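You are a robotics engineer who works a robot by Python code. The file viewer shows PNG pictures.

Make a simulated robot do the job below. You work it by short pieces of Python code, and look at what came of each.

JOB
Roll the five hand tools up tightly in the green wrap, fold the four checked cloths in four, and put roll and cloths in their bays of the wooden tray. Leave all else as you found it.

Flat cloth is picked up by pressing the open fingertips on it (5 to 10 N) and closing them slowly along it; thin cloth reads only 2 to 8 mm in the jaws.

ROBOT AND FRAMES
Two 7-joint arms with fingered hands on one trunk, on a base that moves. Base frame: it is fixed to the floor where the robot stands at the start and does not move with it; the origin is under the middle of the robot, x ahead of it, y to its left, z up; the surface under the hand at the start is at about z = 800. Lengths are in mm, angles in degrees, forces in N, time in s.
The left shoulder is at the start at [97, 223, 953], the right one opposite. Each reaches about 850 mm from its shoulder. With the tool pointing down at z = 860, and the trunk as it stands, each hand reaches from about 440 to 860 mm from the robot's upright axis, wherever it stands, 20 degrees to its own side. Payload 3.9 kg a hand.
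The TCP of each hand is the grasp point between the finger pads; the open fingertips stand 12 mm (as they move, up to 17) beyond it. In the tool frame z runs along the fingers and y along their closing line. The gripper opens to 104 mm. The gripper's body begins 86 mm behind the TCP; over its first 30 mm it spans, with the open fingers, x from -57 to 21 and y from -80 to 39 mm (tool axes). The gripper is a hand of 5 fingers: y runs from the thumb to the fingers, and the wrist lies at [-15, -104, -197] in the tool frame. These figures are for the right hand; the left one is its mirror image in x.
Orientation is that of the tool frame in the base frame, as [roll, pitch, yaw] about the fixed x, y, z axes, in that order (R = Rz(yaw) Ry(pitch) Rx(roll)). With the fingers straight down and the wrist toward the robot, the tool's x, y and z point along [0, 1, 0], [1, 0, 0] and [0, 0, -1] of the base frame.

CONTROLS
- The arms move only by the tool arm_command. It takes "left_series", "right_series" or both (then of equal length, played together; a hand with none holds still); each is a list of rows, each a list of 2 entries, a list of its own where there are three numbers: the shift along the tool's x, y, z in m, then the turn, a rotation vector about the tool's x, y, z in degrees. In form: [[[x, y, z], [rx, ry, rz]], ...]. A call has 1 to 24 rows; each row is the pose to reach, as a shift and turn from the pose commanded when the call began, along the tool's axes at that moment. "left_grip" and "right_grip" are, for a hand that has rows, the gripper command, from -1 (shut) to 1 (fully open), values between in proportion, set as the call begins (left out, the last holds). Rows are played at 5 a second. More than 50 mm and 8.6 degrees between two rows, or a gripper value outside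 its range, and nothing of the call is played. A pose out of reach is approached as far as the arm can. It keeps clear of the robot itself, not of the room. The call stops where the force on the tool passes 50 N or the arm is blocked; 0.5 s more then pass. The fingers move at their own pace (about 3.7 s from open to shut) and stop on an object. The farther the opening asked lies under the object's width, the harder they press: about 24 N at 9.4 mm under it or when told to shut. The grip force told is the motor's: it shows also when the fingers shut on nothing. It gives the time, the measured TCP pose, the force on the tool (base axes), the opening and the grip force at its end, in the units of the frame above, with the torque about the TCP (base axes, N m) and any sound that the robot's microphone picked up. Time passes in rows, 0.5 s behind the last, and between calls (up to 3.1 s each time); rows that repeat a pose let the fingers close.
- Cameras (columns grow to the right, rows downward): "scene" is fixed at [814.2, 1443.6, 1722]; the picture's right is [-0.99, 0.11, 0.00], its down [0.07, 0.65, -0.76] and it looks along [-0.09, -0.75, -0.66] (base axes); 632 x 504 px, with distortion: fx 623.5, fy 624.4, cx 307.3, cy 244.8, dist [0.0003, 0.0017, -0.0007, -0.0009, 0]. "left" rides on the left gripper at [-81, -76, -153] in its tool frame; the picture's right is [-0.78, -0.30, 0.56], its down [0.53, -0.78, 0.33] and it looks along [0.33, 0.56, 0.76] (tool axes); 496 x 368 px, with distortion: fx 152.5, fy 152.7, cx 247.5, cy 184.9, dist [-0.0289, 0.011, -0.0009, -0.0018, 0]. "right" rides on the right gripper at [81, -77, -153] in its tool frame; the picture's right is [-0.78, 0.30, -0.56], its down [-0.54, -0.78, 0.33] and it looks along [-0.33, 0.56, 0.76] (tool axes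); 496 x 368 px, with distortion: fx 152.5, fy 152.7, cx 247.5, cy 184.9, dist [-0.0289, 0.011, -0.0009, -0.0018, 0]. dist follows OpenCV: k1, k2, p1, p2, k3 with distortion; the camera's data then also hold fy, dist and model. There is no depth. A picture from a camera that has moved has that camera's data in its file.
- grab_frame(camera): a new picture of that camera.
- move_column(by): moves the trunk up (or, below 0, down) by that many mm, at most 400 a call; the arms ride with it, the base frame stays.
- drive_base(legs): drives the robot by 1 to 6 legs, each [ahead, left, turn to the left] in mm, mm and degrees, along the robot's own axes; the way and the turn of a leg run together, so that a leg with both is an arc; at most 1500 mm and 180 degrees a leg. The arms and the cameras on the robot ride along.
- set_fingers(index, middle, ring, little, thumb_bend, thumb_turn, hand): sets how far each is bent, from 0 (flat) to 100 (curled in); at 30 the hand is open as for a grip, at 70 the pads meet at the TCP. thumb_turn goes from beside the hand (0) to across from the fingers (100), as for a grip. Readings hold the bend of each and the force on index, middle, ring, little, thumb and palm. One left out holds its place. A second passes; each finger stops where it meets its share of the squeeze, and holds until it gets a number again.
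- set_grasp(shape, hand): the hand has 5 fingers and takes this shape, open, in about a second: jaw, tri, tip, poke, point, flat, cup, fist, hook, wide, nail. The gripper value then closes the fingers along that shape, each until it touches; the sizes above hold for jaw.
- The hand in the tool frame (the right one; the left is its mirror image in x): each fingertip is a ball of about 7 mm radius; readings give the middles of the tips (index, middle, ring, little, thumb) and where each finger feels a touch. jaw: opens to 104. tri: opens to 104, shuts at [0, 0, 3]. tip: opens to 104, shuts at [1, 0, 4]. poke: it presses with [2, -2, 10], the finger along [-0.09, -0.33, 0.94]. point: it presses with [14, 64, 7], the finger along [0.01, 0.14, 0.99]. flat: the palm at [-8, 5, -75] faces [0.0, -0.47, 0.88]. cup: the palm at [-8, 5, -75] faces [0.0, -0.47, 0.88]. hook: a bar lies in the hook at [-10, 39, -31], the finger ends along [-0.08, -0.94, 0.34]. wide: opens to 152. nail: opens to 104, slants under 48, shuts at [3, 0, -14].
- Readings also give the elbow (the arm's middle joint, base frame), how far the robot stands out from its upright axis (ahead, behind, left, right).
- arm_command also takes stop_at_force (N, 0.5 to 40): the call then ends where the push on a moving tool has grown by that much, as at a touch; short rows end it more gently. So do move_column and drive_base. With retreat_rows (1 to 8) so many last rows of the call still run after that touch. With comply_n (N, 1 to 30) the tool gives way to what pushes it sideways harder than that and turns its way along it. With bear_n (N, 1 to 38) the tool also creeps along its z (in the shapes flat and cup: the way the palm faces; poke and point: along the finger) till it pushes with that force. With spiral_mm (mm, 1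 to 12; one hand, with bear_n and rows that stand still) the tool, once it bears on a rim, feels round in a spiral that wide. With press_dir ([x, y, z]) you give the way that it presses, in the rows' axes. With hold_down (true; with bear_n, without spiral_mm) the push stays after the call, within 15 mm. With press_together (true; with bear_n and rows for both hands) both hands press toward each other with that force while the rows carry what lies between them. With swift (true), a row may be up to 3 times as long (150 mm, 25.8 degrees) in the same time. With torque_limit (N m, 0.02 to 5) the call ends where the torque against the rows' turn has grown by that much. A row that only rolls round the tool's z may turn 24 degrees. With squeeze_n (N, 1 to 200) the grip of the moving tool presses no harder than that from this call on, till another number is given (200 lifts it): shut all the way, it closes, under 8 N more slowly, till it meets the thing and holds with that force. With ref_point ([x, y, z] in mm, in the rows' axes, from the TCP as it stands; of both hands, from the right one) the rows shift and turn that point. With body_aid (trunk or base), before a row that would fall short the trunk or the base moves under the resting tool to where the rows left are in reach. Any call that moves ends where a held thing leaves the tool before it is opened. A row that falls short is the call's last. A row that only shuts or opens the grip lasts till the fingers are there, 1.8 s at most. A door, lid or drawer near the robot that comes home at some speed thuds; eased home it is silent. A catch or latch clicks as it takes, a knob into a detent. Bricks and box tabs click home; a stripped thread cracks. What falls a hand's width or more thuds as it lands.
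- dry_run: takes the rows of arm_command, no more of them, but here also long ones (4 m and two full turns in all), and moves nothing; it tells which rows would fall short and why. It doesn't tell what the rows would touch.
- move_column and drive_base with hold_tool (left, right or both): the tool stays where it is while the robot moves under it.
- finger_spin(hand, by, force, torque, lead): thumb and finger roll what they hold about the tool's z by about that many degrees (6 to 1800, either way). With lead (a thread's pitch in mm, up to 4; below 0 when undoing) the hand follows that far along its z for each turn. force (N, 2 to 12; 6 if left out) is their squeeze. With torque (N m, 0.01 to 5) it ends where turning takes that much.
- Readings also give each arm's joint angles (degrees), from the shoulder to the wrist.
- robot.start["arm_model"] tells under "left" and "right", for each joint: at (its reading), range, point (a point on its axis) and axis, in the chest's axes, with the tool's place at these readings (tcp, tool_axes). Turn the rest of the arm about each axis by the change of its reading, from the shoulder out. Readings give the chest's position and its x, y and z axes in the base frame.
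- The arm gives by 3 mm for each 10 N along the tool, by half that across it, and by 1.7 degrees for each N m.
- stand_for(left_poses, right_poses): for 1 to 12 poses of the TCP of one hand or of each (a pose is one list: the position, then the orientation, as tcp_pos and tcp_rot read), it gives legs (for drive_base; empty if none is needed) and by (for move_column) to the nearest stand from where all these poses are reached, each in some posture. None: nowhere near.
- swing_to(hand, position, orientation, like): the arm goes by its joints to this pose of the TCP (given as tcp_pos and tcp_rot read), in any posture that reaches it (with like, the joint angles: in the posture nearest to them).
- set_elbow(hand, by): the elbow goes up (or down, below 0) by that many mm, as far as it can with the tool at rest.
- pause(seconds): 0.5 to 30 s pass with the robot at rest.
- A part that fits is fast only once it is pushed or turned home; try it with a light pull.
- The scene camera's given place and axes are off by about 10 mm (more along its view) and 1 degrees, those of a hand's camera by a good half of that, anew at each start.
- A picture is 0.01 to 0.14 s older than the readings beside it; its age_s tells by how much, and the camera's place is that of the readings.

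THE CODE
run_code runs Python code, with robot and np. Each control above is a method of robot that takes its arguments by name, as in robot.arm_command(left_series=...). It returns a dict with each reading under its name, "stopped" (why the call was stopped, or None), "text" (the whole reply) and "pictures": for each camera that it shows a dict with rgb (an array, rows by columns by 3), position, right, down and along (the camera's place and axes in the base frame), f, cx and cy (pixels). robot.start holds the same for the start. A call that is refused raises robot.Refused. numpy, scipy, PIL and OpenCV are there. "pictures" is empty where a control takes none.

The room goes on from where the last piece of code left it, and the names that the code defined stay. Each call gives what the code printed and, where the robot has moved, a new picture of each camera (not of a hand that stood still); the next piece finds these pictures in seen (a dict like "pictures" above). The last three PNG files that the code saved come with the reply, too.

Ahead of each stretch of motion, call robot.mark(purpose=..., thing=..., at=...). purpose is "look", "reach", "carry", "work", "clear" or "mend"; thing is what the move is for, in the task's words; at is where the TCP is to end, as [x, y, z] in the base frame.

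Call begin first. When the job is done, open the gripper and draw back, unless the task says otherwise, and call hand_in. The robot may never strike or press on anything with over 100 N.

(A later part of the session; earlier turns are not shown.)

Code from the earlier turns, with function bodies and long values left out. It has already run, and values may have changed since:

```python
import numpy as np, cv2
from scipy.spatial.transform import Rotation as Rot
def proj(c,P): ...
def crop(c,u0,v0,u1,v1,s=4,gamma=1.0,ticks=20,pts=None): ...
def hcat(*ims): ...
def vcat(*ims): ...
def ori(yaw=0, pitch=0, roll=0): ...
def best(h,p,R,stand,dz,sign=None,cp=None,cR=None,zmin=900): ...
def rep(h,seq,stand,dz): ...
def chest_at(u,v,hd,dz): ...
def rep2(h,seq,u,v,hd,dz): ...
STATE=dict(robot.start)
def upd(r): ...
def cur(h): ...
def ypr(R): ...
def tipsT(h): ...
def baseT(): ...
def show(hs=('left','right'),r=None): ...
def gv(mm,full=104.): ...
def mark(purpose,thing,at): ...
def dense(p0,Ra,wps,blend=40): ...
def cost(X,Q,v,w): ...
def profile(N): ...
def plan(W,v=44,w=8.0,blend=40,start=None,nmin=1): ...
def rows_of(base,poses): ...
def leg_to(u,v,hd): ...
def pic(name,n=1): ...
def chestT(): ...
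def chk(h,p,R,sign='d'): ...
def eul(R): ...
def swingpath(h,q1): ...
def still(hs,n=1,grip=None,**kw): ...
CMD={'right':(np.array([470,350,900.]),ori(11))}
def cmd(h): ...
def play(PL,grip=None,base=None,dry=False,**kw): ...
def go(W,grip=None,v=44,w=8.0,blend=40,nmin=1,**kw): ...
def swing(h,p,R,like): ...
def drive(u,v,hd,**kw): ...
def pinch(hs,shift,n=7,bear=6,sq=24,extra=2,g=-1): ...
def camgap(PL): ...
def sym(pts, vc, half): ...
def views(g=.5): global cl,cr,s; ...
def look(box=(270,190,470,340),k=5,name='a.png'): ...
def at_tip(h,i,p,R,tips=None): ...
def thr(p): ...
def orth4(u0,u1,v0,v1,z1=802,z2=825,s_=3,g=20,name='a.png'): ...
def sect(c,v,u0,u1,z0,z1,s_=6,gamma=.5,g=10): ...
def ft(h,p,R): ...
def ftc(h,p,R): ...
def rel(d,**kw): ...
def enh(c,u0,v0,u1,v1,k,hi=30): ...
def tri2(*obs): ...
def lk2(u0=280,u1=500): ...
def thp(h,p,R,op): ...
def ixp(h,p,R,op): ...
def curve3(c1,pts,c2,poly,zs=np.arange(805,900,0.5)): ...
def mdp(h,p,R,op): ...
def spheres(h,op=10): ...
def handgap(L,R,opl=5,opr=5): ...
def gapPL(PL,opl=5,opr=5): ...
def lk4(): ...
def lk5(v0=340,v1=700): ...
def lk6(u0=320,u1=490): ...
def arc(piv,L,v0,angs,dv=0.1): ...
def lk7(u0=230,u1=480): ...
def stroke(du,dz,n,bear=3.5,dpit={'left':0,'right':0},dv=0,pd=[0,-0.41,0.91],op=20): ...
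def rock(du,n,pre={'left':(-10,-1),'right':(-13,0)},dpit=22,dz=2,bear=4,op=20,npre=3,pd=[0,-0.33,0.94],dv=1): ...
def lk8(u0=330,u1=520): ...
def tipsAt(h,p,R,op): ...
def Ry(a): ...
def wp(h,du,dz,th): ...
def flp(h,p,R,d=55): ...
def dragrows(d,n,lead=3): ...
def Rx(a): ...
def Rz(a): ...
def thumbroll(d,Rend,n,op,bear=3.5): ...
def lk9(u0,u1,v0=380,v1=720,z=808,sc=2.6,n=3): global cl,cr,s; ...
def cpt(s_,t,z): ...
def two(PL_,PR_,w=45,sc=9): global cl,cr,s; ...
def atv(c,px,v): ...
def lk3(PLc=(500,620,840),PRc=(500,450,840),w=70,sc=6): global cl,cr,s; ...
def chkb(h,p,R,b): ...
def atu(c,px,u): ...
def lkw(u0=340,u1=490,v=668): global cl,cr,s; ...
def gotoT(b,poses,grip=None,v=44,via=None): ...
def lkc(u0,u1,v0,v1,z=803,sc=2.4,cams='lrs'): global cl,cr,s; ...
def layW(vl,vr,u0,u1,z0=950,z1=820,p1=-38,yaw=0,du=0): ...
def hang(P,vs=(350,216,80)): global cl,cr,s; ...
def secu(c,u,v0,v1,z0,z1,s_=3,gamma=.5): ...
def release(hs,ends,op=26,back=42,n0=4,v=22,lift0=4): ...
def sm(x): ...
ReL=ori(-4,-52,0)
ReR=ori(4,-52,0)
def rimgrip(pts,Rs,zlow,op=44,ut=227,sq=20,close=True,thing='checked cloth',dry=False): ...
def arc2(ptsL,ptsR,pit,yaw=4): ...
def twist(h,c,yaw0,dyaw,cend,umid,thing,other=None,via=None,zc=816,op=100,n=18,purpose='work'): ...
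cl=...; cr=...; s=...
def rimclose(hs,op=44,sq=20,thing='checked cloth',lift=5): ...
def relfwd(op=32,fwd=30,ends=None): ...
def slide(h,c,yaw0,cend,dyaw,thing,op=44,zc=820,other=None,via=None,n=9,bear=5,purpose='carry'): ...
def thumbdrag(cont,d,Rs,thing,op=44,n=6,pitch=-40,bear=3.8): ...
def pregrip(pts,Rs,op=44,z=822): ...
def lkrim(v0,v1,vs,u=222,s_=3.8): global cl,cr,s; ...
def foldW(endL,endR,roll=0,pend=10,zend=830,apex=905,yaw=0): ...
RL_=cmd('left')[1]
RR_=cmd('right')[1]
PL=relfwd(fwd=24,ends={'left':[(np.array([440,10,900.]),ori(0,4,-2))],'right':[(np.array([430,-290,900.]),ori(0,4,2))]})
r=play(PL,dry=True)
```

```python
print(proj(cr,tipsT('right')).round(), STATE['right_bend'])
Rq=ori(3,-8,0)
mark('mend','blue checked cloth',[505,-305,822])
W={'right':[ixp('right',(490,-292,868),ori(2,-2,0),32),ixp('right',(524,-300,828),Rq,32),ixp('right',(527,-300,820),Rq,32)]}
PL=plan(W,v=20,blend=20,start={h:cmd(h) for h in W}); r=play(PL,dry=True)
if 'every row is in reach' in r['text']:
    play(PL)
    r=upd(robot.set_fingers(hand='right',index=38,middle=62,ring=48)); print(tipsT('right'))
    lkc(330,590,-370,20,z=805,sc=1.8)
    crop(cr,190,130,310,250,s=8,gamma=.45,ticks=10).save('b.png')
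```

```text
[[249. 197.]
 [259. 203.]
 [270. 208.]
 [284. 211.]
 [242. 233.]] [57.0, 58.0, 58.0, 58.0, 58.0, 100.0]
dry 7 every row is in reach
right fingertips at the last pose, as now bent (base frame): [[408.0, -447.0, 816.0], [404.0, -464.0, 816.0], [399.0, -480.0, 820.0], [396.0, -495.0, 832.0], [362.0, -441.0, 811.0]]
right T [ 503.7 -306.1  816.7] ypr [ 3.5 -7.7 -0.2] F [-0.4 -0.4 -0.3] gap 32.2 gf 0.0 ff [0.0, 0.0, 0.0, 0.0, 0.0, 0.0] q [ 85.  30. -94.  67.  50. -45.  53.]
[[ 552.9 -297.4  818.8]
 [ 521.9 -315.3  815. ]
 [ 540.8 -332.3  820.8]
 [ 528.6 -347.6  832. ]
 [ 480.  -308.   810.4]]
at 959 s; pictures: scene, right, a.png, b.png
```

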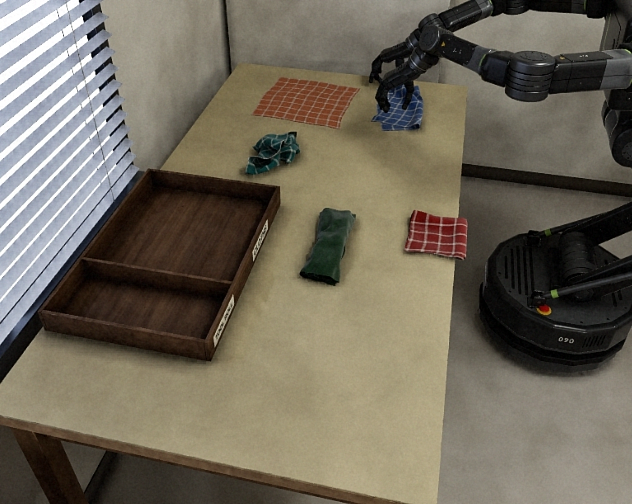

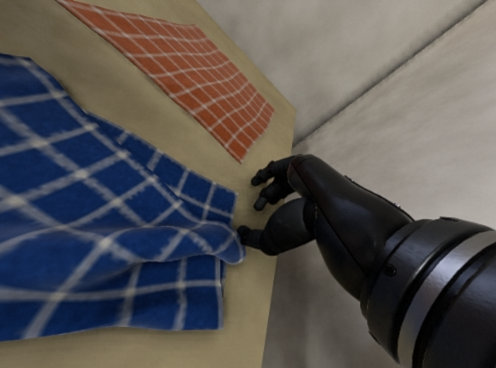

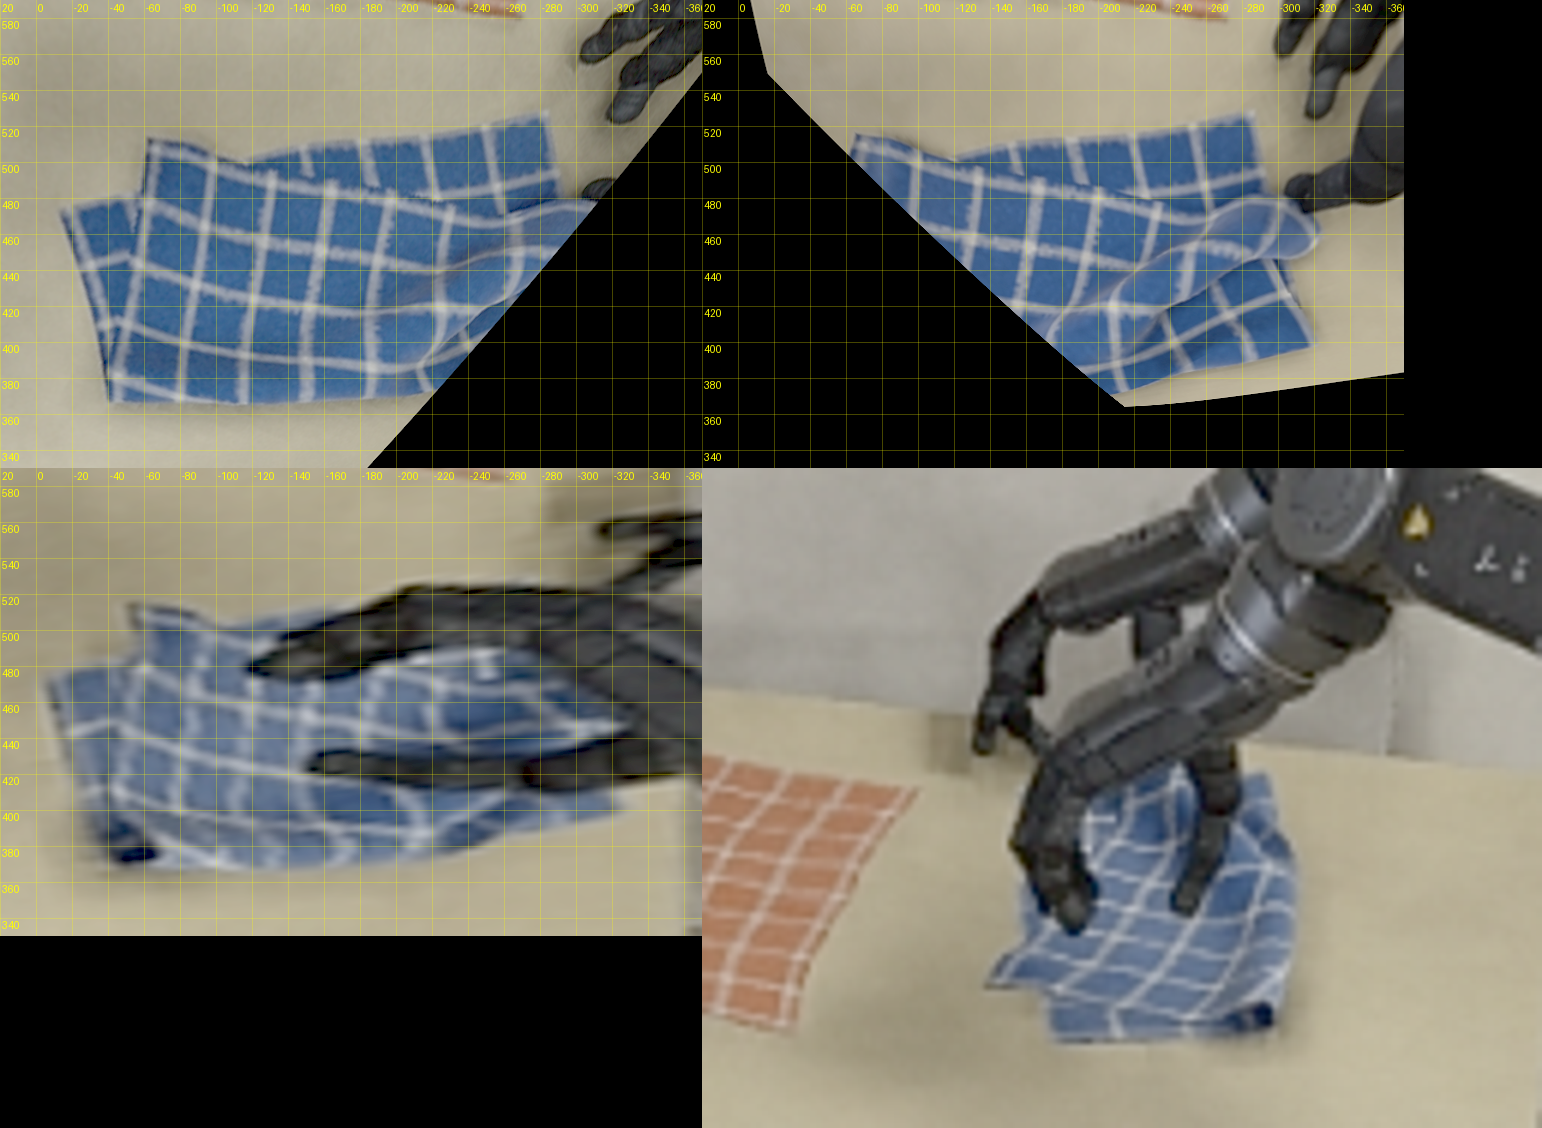

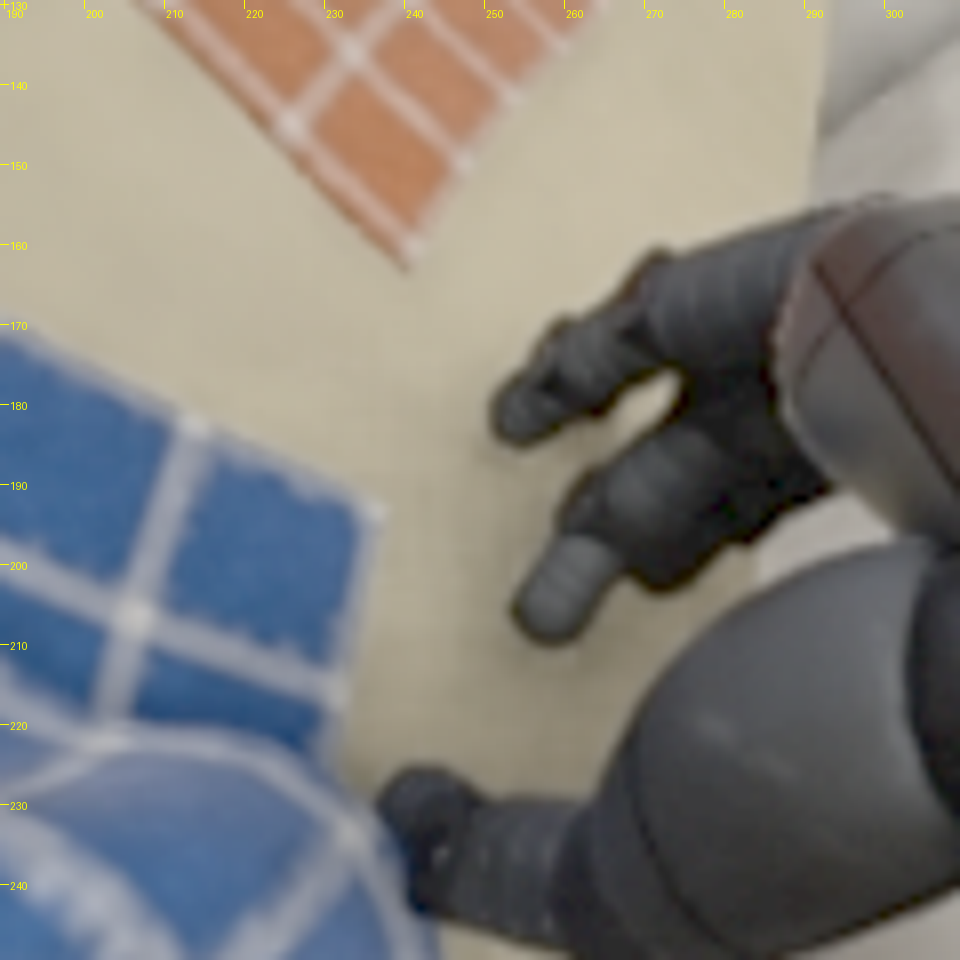

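```python
f_=lambda r: None if r is None else (r[0],r[1].astype(int).tolist())
for h,ys in (('right',(-60,-50,-40,-30,0,60,120,135)),('left',(-135,-125,-110,-90,0,45,60))):
    for yaw in ys:
        print(h,yaw,[f_(chk(h,np.array([u,-150,815.]),ori(yaw,-1,0))) for u in (430,400,282)])
```

```text
right -60 [None, (17, [90, -5, -104, 53, 61, -95, 121]), (20, [104, -3, -121, 86, 81, -92, 149])]
right -50 [(18, [85, -5, -94, 49, 48, -92, 107]), (21, [91, -2, -106, 61, 60, -91, 117]), (22, [105, -1, -122, 92, 76, -88, 144])]
right -40 [(23, [81, 0, -86, 57, 39, -91, 99]), (24, [92, 2, -107, 67, 58, -86, 112]), (24, [101, 5, -116, 96, 65, -91, 136])]
right -30 [(27, [81, 4, -87, 63, 39, -86, 92]), (29, [88, 7, -99, 73, 48, -85, 103]), (29, [101, 7, -117, 100, 60, -86, 130])]
right 0 [(37, [81, 14, -87, 73, 42, -68, 68]), (39, [82, 17, -90, 82, 41, -71, 74]), (35, [96, 20, -111, 109, 44, -75, 103])]
right 60 [(40, [82, 18, -87, 59, 95, -48, -25]), (45, [83, 22, -91, 70, 92, -45, -17]), (41, [91, 33, -104, 102, 72, -38, 16])]
right 120 [None, None, (44, [84, 22, -92, 72, 120, -70, -78])]
right 135 [None, None, (34, [89, 15, -101, 63, 129, -77, -96])]
left -135 [None, None, (33, [85, 10, -94, 59, 123, -80, -93])]
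left -125 [None, None, (37, [81, 14, -87, 65, 116, -76, -81])]
left -110 [None, None, (42, [83, 20, -90, 75, 114, -63, -65])]
left -90 [(13, [81, -6, -63, 16, 97, -73, -78]), (30, [83, 8, -85, 43, 114, -63, -65]), (47, [85, 25, -95, 86, 104, -48, -39])]
left 0 [(30, [83, 8, -91, 68, 44, -67, 71]), (33, [79, 11, -87, 77, 39, -73, 73]), (36, [95, 14, -110, 104, 46, -76, 104])]
left 45 [None, (17, [81, -5, -89, 56, 41, -96, 107]), (20, [98, -2, -113, 88, 68, -94, 138])]
left 60 [None, None, (13, [95, -5, -110, 80, 72, -101, 145])]
at 959 s; pictures: none, as the robot has not moved
```

```python
def twist(h,c,yaw0,dyaw,path,thing,other=None,via=None,zc=816,op=100,n=18,purpose='work',kend=0.86,nolift=0):
    """path: list of (fraction,u,v) for the TCP"""
    from scipy.interpolate import PchipInterpolator as PC
    Ra=ori(yaw0,-0.8,0); c=np.array(c,float)
    W={h:(via or [])+[(np.array([c[0],c[1],862.]),Ra),(np.array([c[0],c[1],zc+12.]),Ra)]}
    if other: W.update(other)
    PL=plan(W,v=40,blend=25,start={k:cmd(k) for k in W}); print(gapPL(PL,op if h=='left' else 30,op if h=='right' else 30)); r=play(PL,dry=True)
    if 'every row is in reach' not in r['text']: return False
    def mk(p,R):
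        P=np.array([(0,p[0],p[1])]+list(path),float); F=PC(P[:,0],P[:,1:])
        f=np.concatenate([[0,0],profile(n)[0]])
        return [(np.array([*F(k),p[2]]),Rz(dyaw*np.clip((k-0.04)/(kend-0.04),0,1))@R) for k in f]
    rows=mk(np.array([c[0],c[1],zc]),Ra)
    print([None if (x:=chk(h,*q)) is None else x[0] for q in rows[2::3]+rows[-1:]])
    if any(chk(h,*q) is None for q in rows[2::3]): return False
    mark('reach',thing,[c[0],c[1],zc])
    if nolift: play({k:PL[k][:nolift] for k in PL}); PL={k:PL[k][nolift:] for k in PL}
    play(PL,grip={h:gv(op)})
    p,R=cur(h); pc=cmd(h)[0]
    go({h:[(np.array([c[0],c[1],zc+pc[2]-p[2]-2.5]),Ra)]},v=8,stop_at_force=3)
    CMD.pop(h,None); p,R=cur(h); print(tipsT(h))
    rows=mk(p,R); mark(purpose,thing,rows[-1][0])
    for i in range(0,len(rows),24):
        if i: CMD[h]=rows[i-1]; CMD[h]=(np.array([*rows[i-1][0][:2],cur(h)[0][2]]),rows[i-1][1])
        play({h:rows[i:i+24]},bear_n=6)
    CMD.pop(h,None); print(tipsT(h))
    return True
CMD.pop('right',None); pr,Rr=cur('right')
ok=twist('right',(430,-152),-50,169,[(0.15,405,-140),(0.55,398,-135),(0.8,335,-135),(1,282,-138)],'blue checked cloth',other={'left':[(np.array([380,130,905.]),ori(-8,-16,0))]},via=[(pr+[4,0,55],Rr),(np.array([460,-220,890.]),ori(-25,-3,0))],n=22,purpose='mend',kend=0.97,nolift=2)
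lkc(170,460,-320,60,z=805,sc=1.7)
```

```text
(np.float64(94.9), 34, 28)
dry 11 every row is in reach
left fingertips at the last pose, as now bent (base frame): [[420.0, -10.0, 906.0], [427.0, 5.0, 906.0], [434.0, 20.0, 910.0], [438.0, 34.0, 922.0], [381.0, 15.0, 894.0]]
right fingertips at the last pose, as now bent (base frame): [[387.0, -321.0, 824.0], [360.0, -297.0, 824.0], [350.0, -321.0, 828.0], [332.0, -317.0, 840.0], [354.0, -255.0, 824.0]]
[19, 29, 37, 43, 45, 46, 43, 43, 43]
right T [ 503.9 -299.   869.3] ypr [ 1.9 -7.6 -0.2] F [-0.1 -0.8 -0.4] gap 58.4 gf 0.1 ff [0.1, 0.1, 0.0, 0.0, 0.0, 0.1] q [ 90.  30. -94.  71.  53. -51.  54.]
left T [430.3  28.5 898.7] ypr [-1.6  0.9 -1.9] F [-0.1  0.2 -0.5] gap 32.9 gf 0.0 ff [0.0, 0.0, 0.0, 0.0, 0.0, 0.0] q [ 97.  36. -96.  86.  63. -61.  57.]
right T [ 431.4 -151.8  827.9] ypr [-50.2  -1.   -0.2] F [ 0.  -0.7 -0.1] gap 97.6 gf 0.0 ff [0.0, 0.0, 0.0, 0.1, 0.0, 0.1] q [ 86.  -3. -93.  51.  48. -93. 106.]
left T [380.3 128.9 902.8] ypr [ -8.1 -16.   -0.1] F [ 0.2 -0.2  0.3] gap 32.9 gf 0.2 ff [0.0, 0.1, 0.0, 0.0, 0.1, 0.0] q [ 93.  62. -97. 109.  41. -46.  61.]
right T [ 430.5 -151.8  813.2] ypr [-50.2  -1.   -0.2] F [-0.2 -0.6  0.3] gap 97.6 gf 0.0 ff [0.0, 0.0, 0.0, 0.0, 0.0, 0.0] q [ 84.  -4. -93.  50.  47. -92. 107.]
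[[ 469.2 -188.3  809.2]
 [ 458.2 -202.7  809.6]
 [ 446.1 -214.   814.2]
 [ 432.7 -221.7  831.6]
 [ 393.4 -107.4  810.7]]
Traceback (most recent call last):
  File "code416", line 29, in <module>
    ok=twist('right',(430,-152),-50,169,[(0.15,405,-140),(0.55,398,-135),(0.8,335,-135),(1,282,-138)],'blue checked cloth',other={'left':[(np.array([380,130,905.]),ori(-8,-16,0))]},via=[(pr+[4,0,55],Rr),(np.array([460,-220,890.]),ori(-25,-3,0))],n=22,purpose='mend',kend=0.97,nolift=2)
  File "code416", line 25, in twist
    play({h:rows[i:i+24]},bear_n=6)
    ~~~~^^^^^^^^^^^^^^^^^^^^^^^^^^^
  File "code21", line 7, in play
    r=_play(PL,grip,base,dry,**kw)
  File "code10", line 67, in play
    r=upd(robot.arm_command(**args,**kw))
          ~~~~~~~~~~~~~~~~~^^^^^^^^^^^^^
Refused: row 5 steps farther than a row can; nothing moved
at 964 s; pictures: scene, right, left
```

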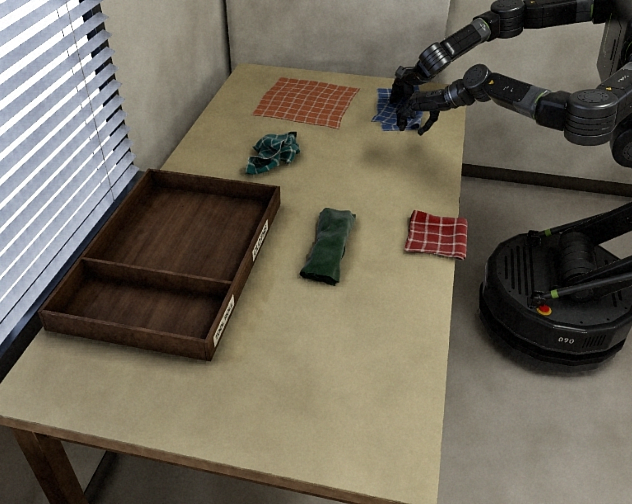

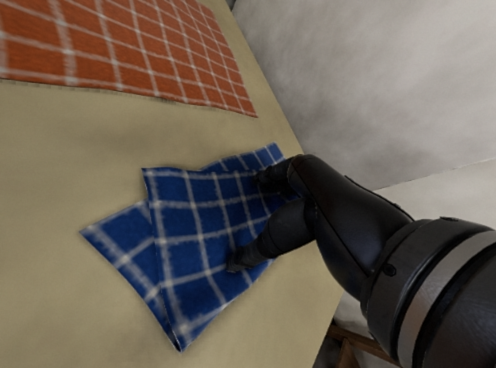

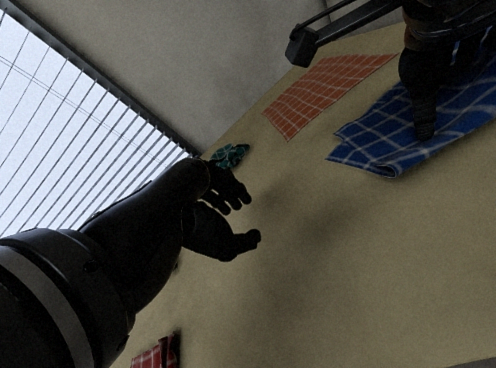

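```python
from scipy.interpolate import PchipInterpolator as PC
def turn(h,dyaw,path,thing,n,kend=0.9,purpose='work',bear=6):
    CMD.pop(h,None); p,R=cur(h)
    P=np.array([(0,p[0],p[1])]+list(path),float); F=PC(P[:,0],P[:,1:])
    f=np.concatenate([[0,0],profile(n)[0]])
    rows=[(np.array([*F(k),p[2]]),Rz(dyaw*np.clip((k-0.03)/(kend-0.03),0,1))@R) for k in f]
    print('max turn',max(np.degrees(Rot.from_matrix(a[1].T@b[1]).magnitude()) for a,b in zip(rows,rows[1:])))
    mark(purpose,thing,rows[-1][0])
    m=len(rows) if len(rows)<=24 else (len(rows)+1)//2
    for i in range(0,len(rows),m):
        CMD.pop(h,None); z=cur(h)[0][2]
        play({h:[(np.array([q[0],q[1],z]),Q) for q,Q in rows[i:i+m]]},bear_n=bear)
    CMD.pop(h,None); print(tipsT(h))
turn('right',169,[(0.15,405,-140),(0.55,398,-135),(0.8,335,-135),(1,282,-138)],'blue checked cloth',n=26,kend=0.98,purpose='mend')
lkc(170,460,-320,60,z=805,sc=1.7)
```

```text
max turn 7.2314933675652915
right T [ 400.8 -134.6  812. ] ypr [27.9 -1.2 -0.3] F [-0.4 -0.1  5.5] gap 91.0 gf 0.1 ff [0.0, 0.0, 0.0, 0.0, 0.0, 0.1] q [ 85.  21. -95.  80.  56. -50.  44.]
right T [ 282.8 -138.2  811.8] ypr [118.7  -1.2  -0.3] F [ 1.2 -0.2  5.6] gap 90.3 gf 0.0 ff [0.0, 0.0, 0.1, 0.0, 0.1, 0.0] q [ 77.  20. -80.  72. 110. -74. -74.]
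[[ 249.7  -91.2  810.1]
 [ 264.6  -81.8  808.8]
 [ 279.5  -74.1  813.1]
 [ 294.1  -69.2  830.5]
 [ 307.3 -186.   808.8]]
at 972 s; pictures: scene, right, a.png
```

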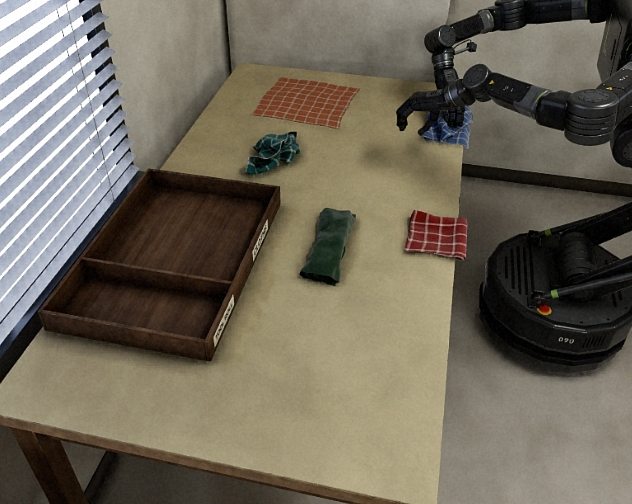

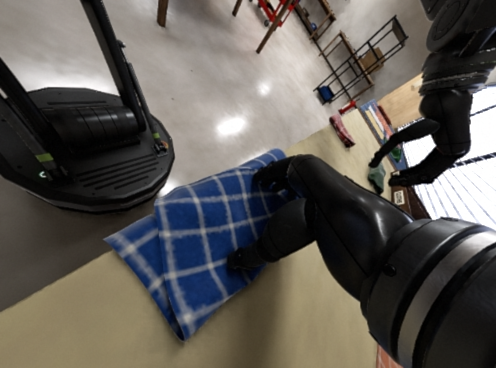

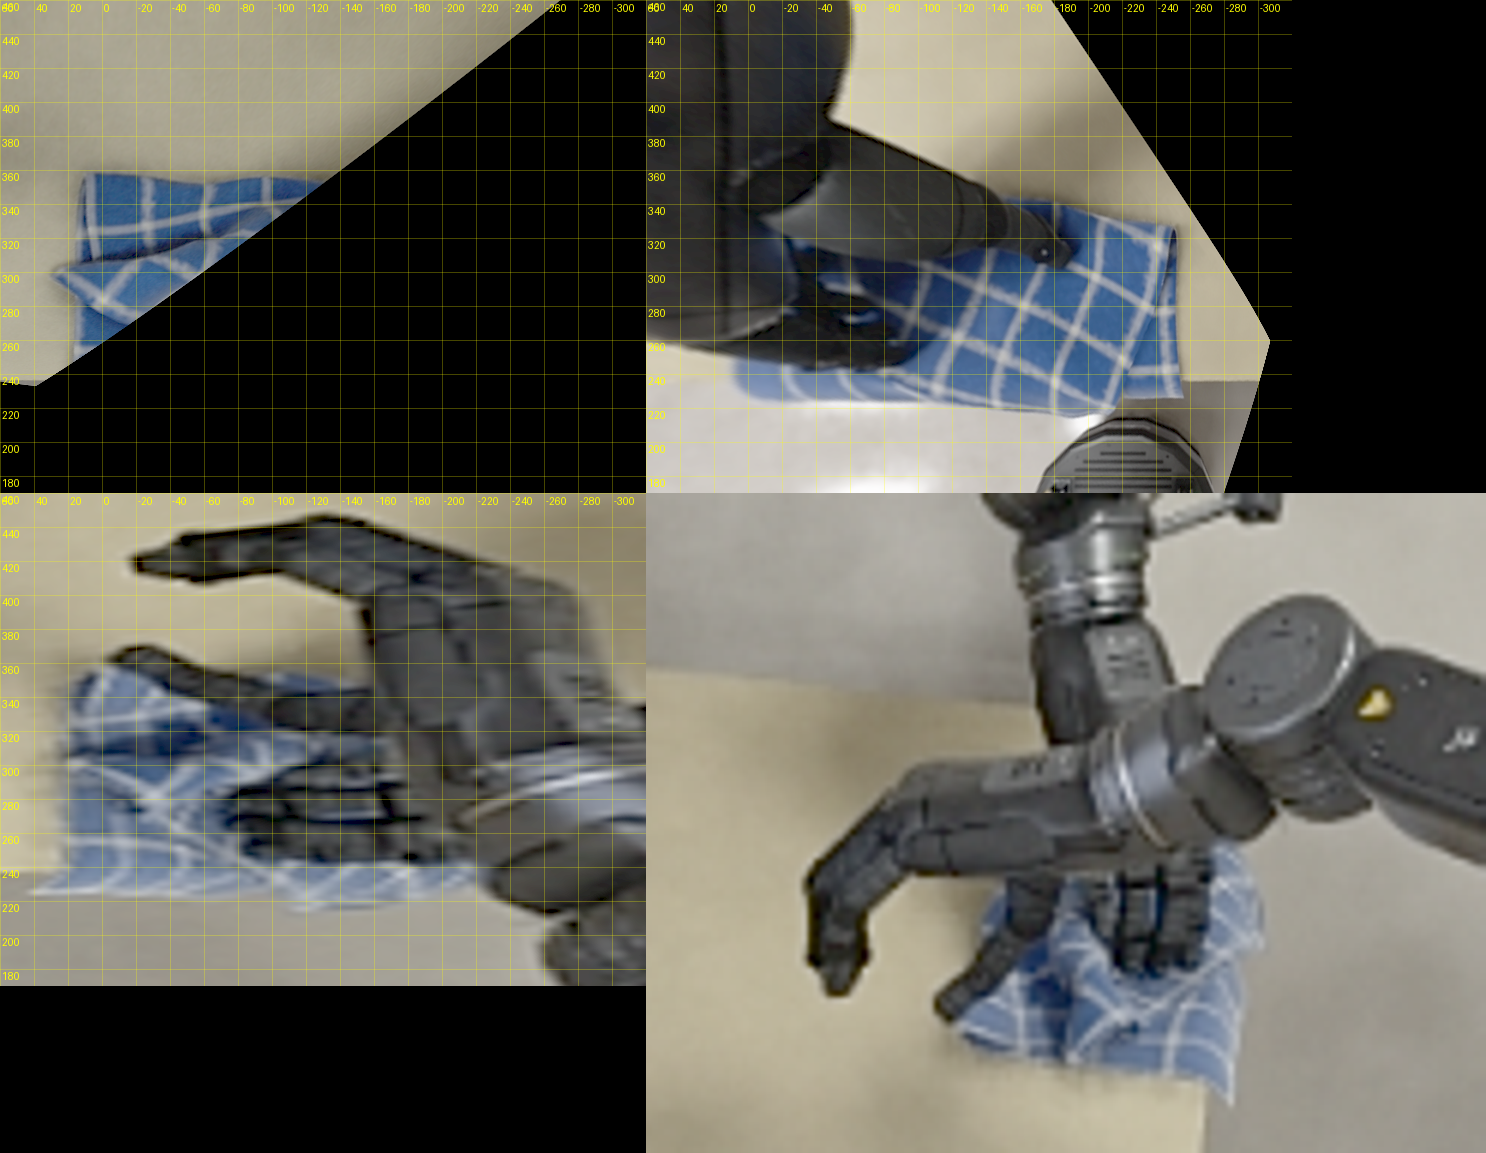

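```python
CMD.pop('right',None); p,R=cur('right')
play({'right':[(p+np.array([-5*k,0,0]),Rz(-2.5*k)@R) for k in (0,0.4,0.8,1)]},bear_n=6); CMD.pop('right',None)
pr,Rr=cur('right')
W={'right':[(pr+[0,0,32],Rr),(pr+[10,-45,62],ori(70,-5,0)),(pr+[-10,-100,66],ori(14,-24,0)),thp('right',(198,-240,826),ReR,44)],
   'left':[(np.array([300,60,890.]),ori(-6,-36,0)),thp('left',(198,-2,826),ReL,44)]}
PL=plan(W,v=44,blend=25,start={h:cmd(h) for h in W}); print(len(PL['left']),gapPL(PL,44,60)); r=play(PL,dry=True)
if 'every row is in reach' in r['text']:
    mark('reach','near edge of the blue checked cloth',PL['right'][-1][0])
    play({h:PL[h][:3] for h in PL}); play({h:PL[h][3:] for h in PL},grip={'left':gv(44),'right':gv(44)})
    lkrim(-295,35,16)
```

```text
right T [ 278.3 -138.5  811.9] ypr [116.6  -1.3  -0.4] F [ 1.5 -0.4  7.5] gap 91.3 gf 0.1 ff [0.0, 0.0, 0.0, 0.0, 0.0, 0.0] q [ 77.  22. -80.  75. 109. -73. -71.]
20 (np.float64(51.2), 34, 34)
dry 20 every row is in reach
left fingertips at the last pose, as now bent (base frame): [[216.0, -81.0, 865.0], [223.0, -65.0, 865.0], [226.0, -49.0, 868.0], [224.0, -32.0, 876.0], [191.0, -64.0, 828.0]]
right fingertips at the last pose, as now bent (base frame): [[166.0, -296.0, 891.0], [162.0, -313.0, 891.0], [156.0, -329.0, 894.0], [137.0, -340.0, 903.0], [97.0, -286.0, 804.0]]
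right T [ 280.  -152.5  849.3] ypr [102.9  -2.2  -0.3] F [-0.5 -0.5  0. ] gap 95.2 gf 0.0 ff [0.0, 0.0, 0.0, 0.0, 0.1, 0.0] q [ 78.  29. -78.  85. 106. -67. -55.]
left T [358.2 109.4 898.7] ypr [ -7.6 -21.6   0. ] F [-0.1 -0.4  0. ] gap 32.9 gf 0.1 ff [0.1, 0.1, 0.0, 0.0, 0.0, 0.0] q [ 88.  63. -96. 117.  25. -49.  74.]
right T [ 211.9 -239.3  848.7] ypr [  4.1 -51.8  -0.5] F [-1.7  0.1 -1.8] gap 43.0 gf 0.2 ff [0.0, 0.0, 0.1, 0.1, 0.0, 0.0] q [ 35.  45. -86. 133. -56. -83.  90.]
left T [214.2  -2.5 849.8] ypr [ -4.5 -52.2   0.2] F [ 0.2 -0.4  0.9] gap 43.0 gf 0.1 ff [0.1, 0.1, 0.1, 0.0, 0.1, 0.1] q [  53.   48. -105.  134.  -52.  -90.  100.]
at 981 s; pictures: scene, right, left, a.png
```

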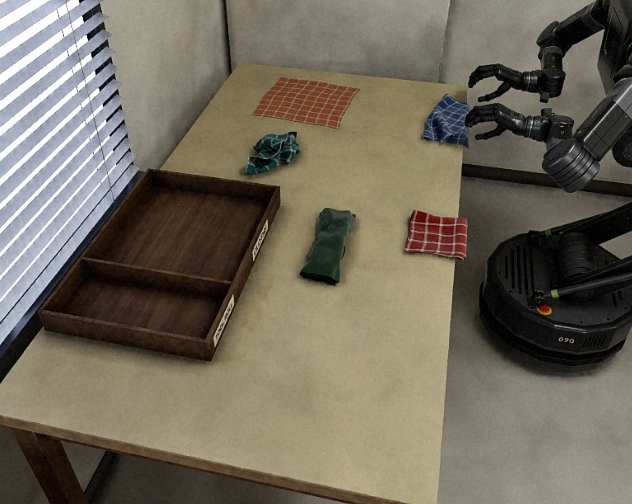

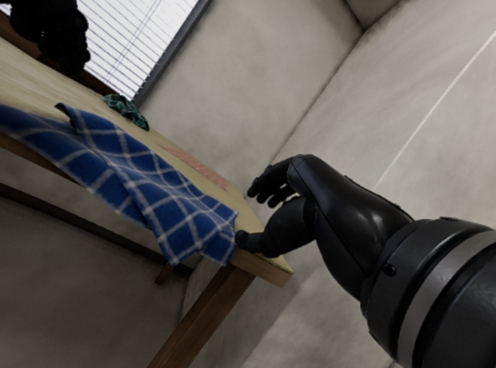

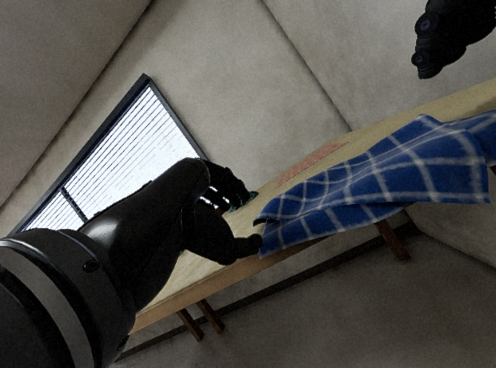

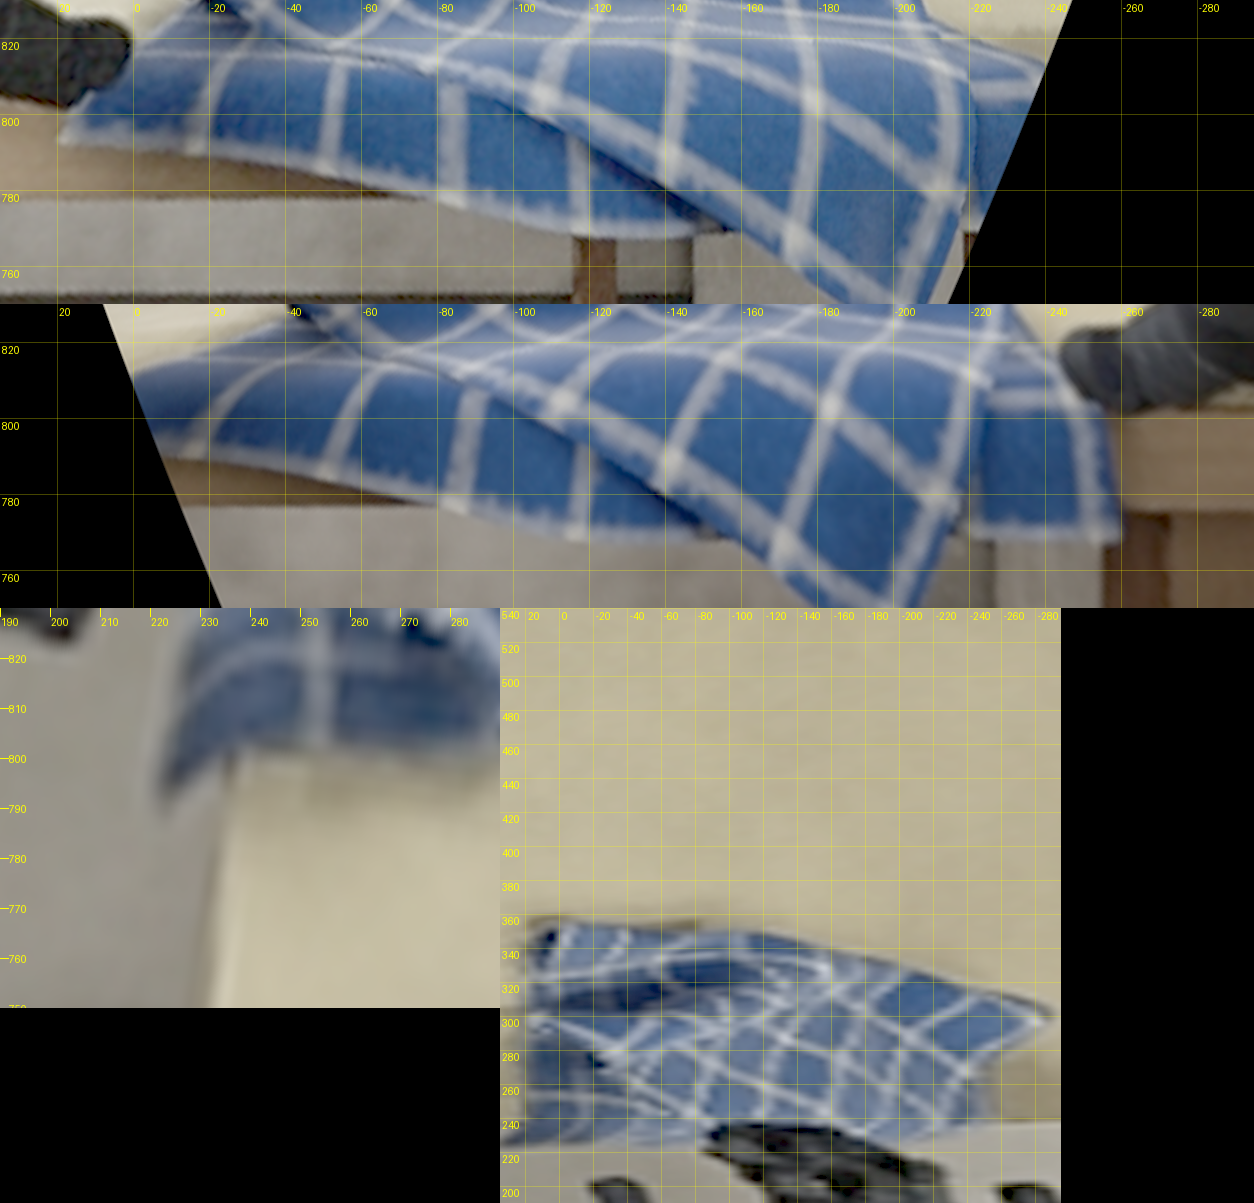

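```python
ok=rimgrip({'left':1,'right':-245},{'left':ReL,'right':ReR},{'left':781,'right':760},close=False,ut=228,thing='near edge of the blue checked cloth')
two((222,1,805),(222,-245,805),w=50,sc=7)
```

```text
(np.float64(52.4), 34, 34)
dry 9 every row is in reach
left fingertips at the last pose, as now bent (base frame): [[248.0, -88.0, 847.0], [255.0, -73.0, 847.0], [259.0, -56.0, 850.0], [256.0, -40.0, 858.0], [216.0, -69.0, 801.0]]
right fingertips at the last pose, as now bent (base frame): [[176.0, -306.0, 845.0], [171.0, -323.0, 845.0], [165.0, -339.0, 849.0], [153.0, -350.0, 858.0], [138.0, -303.0, 800.0]]
left T [243.4   0.7 826.3] ypr [ -4.5 -52.1   0.2] F [-0.7 -0.7  0.6] gap 43.8 gf 0.1 ff [0.1, 0.0, 0.0, 0.0, 0.3, 0.0] q [  54.   47. -104.  126.  -51.  -86.  105.]
right T [ 240.9 -244.5  824.7] ypr [  4.1 -51.7  -0.5] F [-1.6  0.1 -1.6] gap 43.0 gf 0.0 ff [0.0, 0.0, 0.0, 0.0, 0.0, 0.0] q [ 37.  45. -86. 126. -55. -79.  95.]
[[263.9  -6.8 847.4]
 [226.9   1.9 799.9]]
[[ 261.4 -236.8  845. ]
 [ 223.9 -245.5  798.9]]
at 983 s; pictures: scene, right, left, b.png
```

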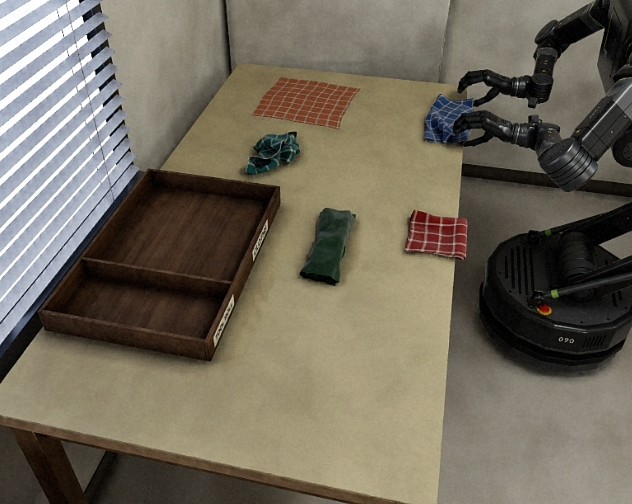

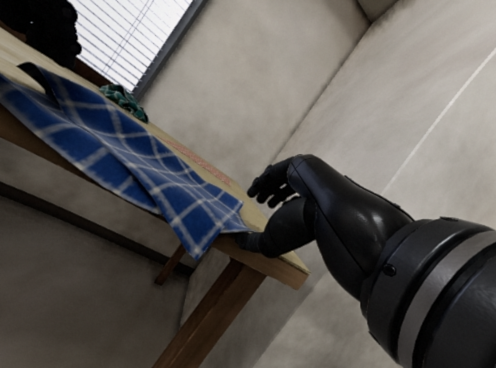

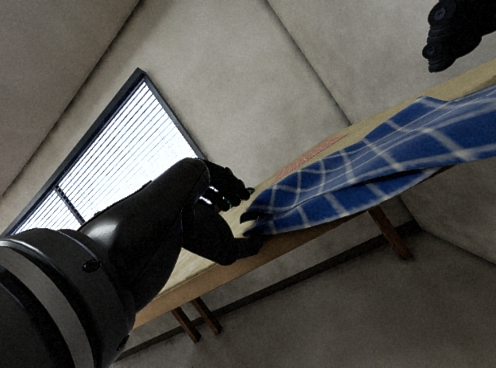

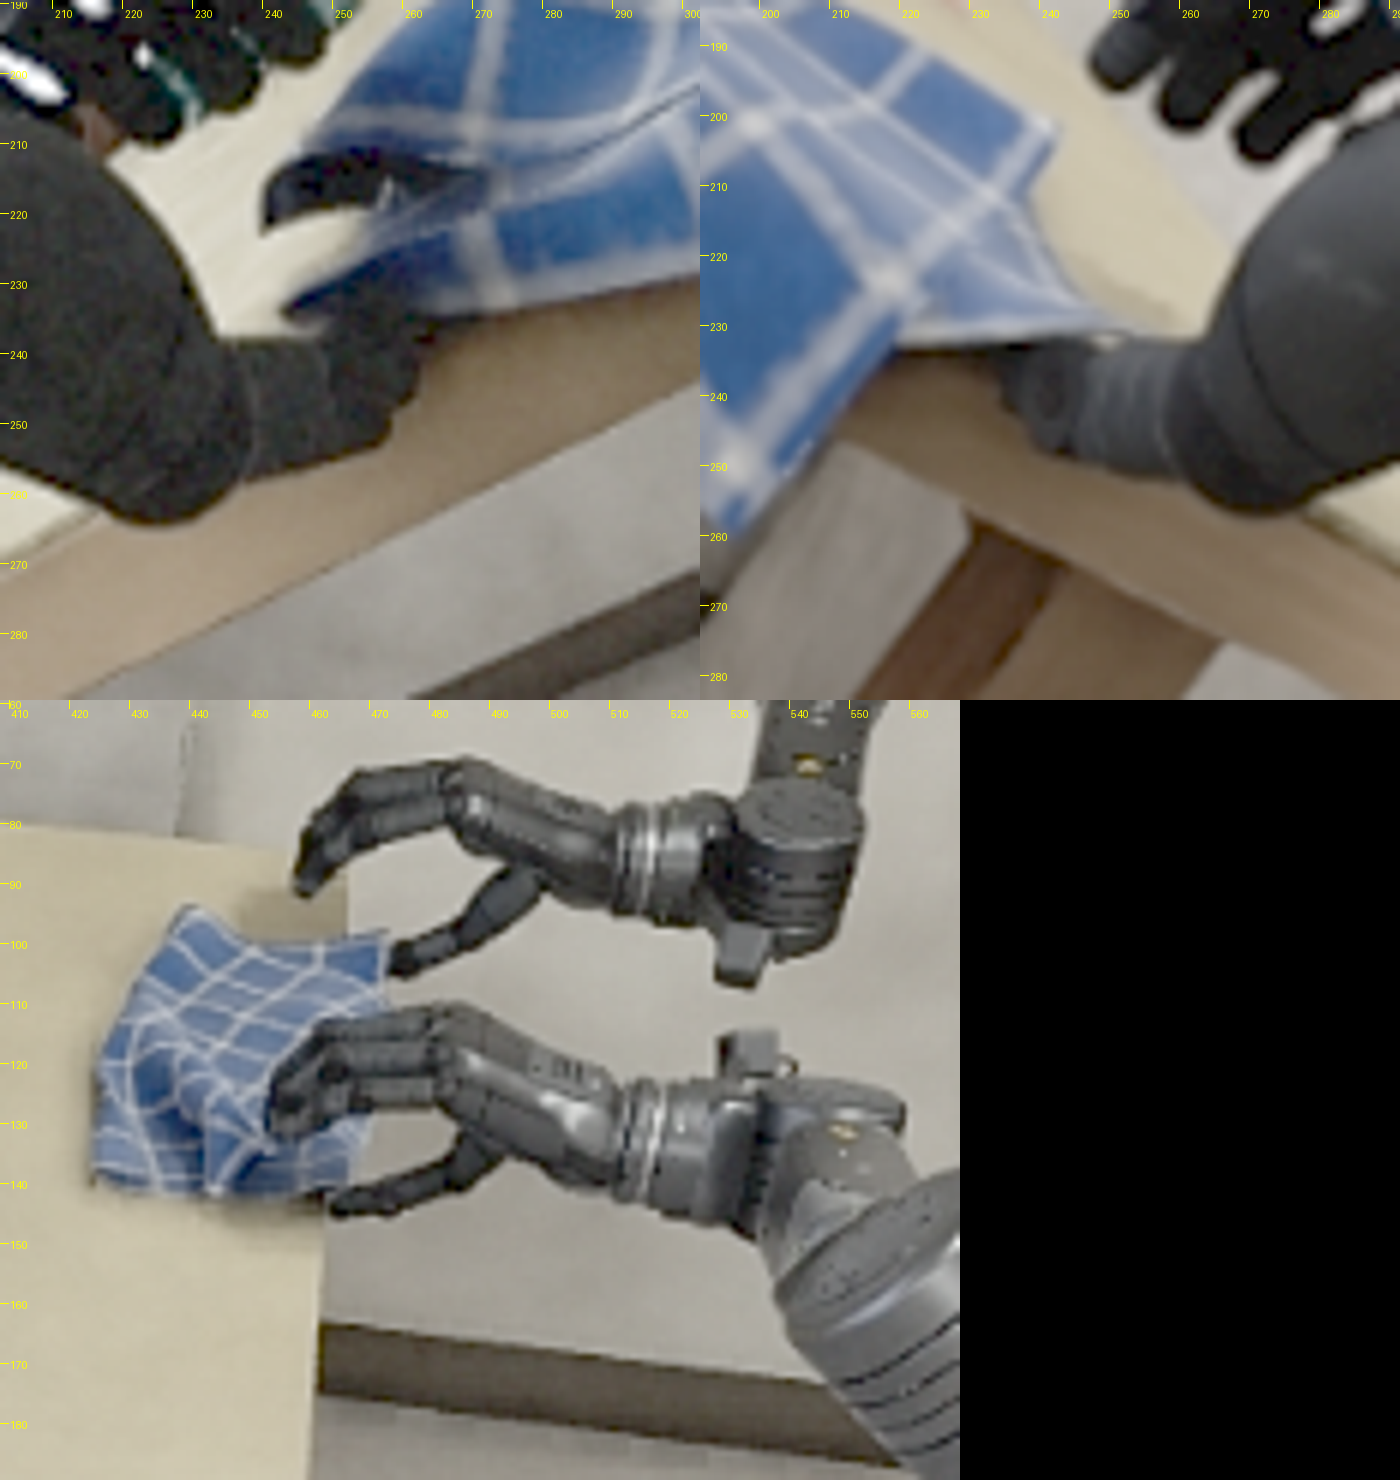

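```python
def rimclose(hs,op=44,sq=12,thing='checked cloth',lift=5,shift=None):
    n=8; PL={}
    for h in hs:
        p,R=cmd(h); dz=np.clip(p[2]-cur(h)[0][2],0,5); sh=np.array(shift[h],float) if shift and h in shift else np.zeros(3)
        PL[h]=[(p-R[:,1]*(op/2-.5)*min(1,(i+1)/(n-1))+(np.array([0,0,lift+dz])+sh)*min(1,(i+1)/3),R) for i in range(n+1)]
    mark('work',thing,PL[hs[0]][-1][0])
    play(PL,grip={h:-1 for h in hs},squeeze_n=sq)
    for h in hs: print(tipsT(h)[[0,1,2,4]])
rimclose(['left','right'],thing='blue checked cloth',lift=2,shift={'left':(1.5,0,0),'right':(-2,-3,2)})
pl=cmd('left')[0]; pr=cmd('right')[0]
W={'left':[(np.array([240,pl[1],870.]),ori(-4,-50,0)),(np.array([262,pl[1],930.]),ori(-3,-46,0))],'right':[(np.array([236,pr[1],870.]),ori(4,-50,0)),(np.array([258,pr[1],930.]),ori(3,-46,0))]}
mark('mend','blue checked cloth',W['left'][-1][0]); go(W,v=18)
```

```text
left T [231.6   0.8 813.7] ypr [ -4.5 -52.1   0.2] F [-0.  -0.6  1.1] gap 6.6 gf 0.0 ff [0.0, 0.1, 0.1, 0.0, 0.1, 0.0] q [  52.   47. -106.  126.  -54.  -87.  106.]
right T [ 226.2 -248.6  816.1] ypr [  4.1 -51.8  -0.5] F [-1.7 -0.  -1.7] gap 0.0 gf 11.9 ff [0.0, 0.1, 0.1, 0.0, 0.0, 0.0] q [ 35.  46. -87. 126. -58. -79.  96.]
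[[235.2  -5.7 813. ]
 [238.1  11.9 814. ]
 [236.   28.5 815.5]
 [220.9   1.8 795.4]]
[[ 231.9 -244.1  816.2]
 [ 229.3 -257.9  814. ]
 [ 226.9 -276.2  815.3]
 [ 226.  -249.9  810.4]]
left T [261.8   0.6 927.7] ypr [ -3.4 -46.4  -0.1] F [-0.1 -0.3  0.6] gap 0.0 gf 12.3 ff [0.0, 0.0, 0.0, 0.0, 0.0, 0.0] q [ 67.  50. -94. 140. -25. -87.  92.]
right T [ 256.6 -247.7  926.6] ypr [  2.8 -45.7  -0.1] F [-1.6  0.  -1.5] gap 0.0 gf 12.2 ff [0.0, 0.0, 0.0, 0.0, 0.0, 0.1] q [ 48.  45. -74. 140. -28. -86.  78.]
at 987 s; pictures: scene, right, left
```

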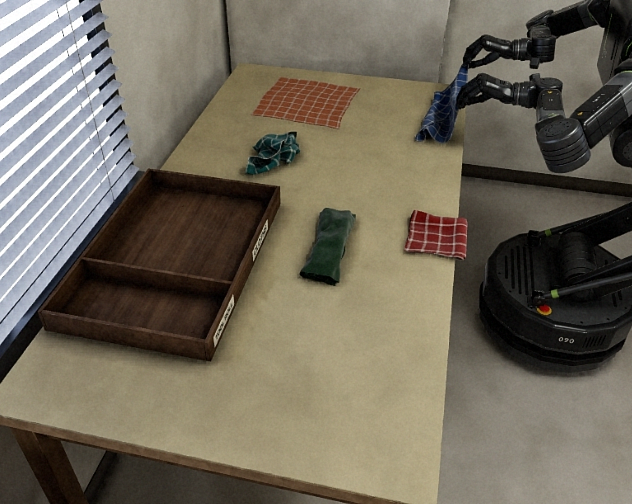

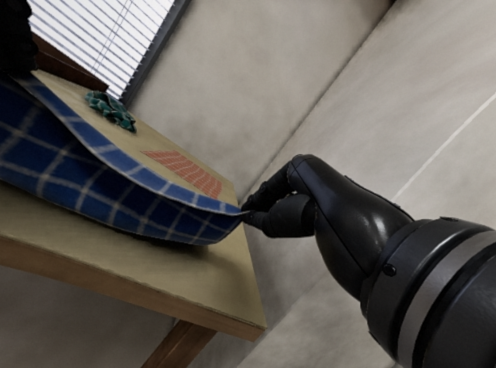

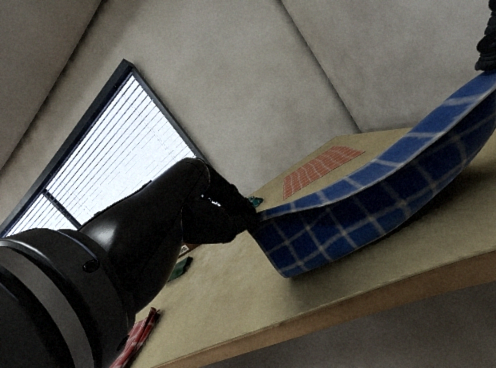

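```python
W={'left':[(np.array([300,2,1020.]),ori(-2,-42,0)),(np.array([360,4,1085.]),ori(-2,-38,0)),(np.array([500,4,1092.]),ori(-2,-38,0))],'right':[(np.array([298,-246,1020.]),ori(2,-42,0)),(np.array([360,-244,1085.]),ori(2,-38,0)),(np.array([500,-244,1092.]),ori(2,-38,0))]}
PL=plan(W,v=30,blend=40,start={h:cmd(h) for h in W}); r=play(PL,dry=True)
if 'every row is in reach' in r['text']:
    mark('mend','blue checked cloth',W['left'][-1][0]); play(PL)
    s=pic('scene',6); cl=pic('left',5); cr=pic('right',5)
    vcat(hcat(secu(cl,508,-290,50,790,1110,s_=2,gamma=.42),secu(cr,508,-290,50,790,1110,s_=2)),sect(s,20,420,600,790,1000,s_=3)).save('a.png')
```

```text
dry 13 every row is in reach
left fingertips at the last pose, as now bent (base frame): [[478.0, -159.0, 1090.0], [483.0, -143.0, 1088.0], [485.0, -125.0, 1091.0], [485.0, -109.0, 1101.0], [473.0, -151.0, 1085.0]]
right fingertips at the last pose, as now bent (base frame): [[406.0, -383.0, 1087.0], [398.0, -397.0, 1086.0], [390.0, -413.0, 1088.0], [381.0, -426.0, 1099.0], [397.0, -387.0, 1083.0]]
left T [ 499.1    2.8 1090.7] ypr [ -2.3 -38.2   0.1] F [-0.2 -0.5  0.5] gap 0.0 gf 11.9 ff [0.1, 0.0, 0.1, 0.0, 0.1, 0.1] q [ 94.  35. -76.  93.  24. -61.  66.]
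right T [ 498.9 -243.9 1088. ] ypr [  2.1 -37.8  -0.5] F [-1.3 -0.1 -1.6] gap 0.0 gf 11.8 ff [0.1, 0.0, 0.0, 0.0, 0.0, 0.1] q [ 80.  27. -57.  92.  17. -68.  53.]
at 993 s; pictures: scene, right, left, a.png
```

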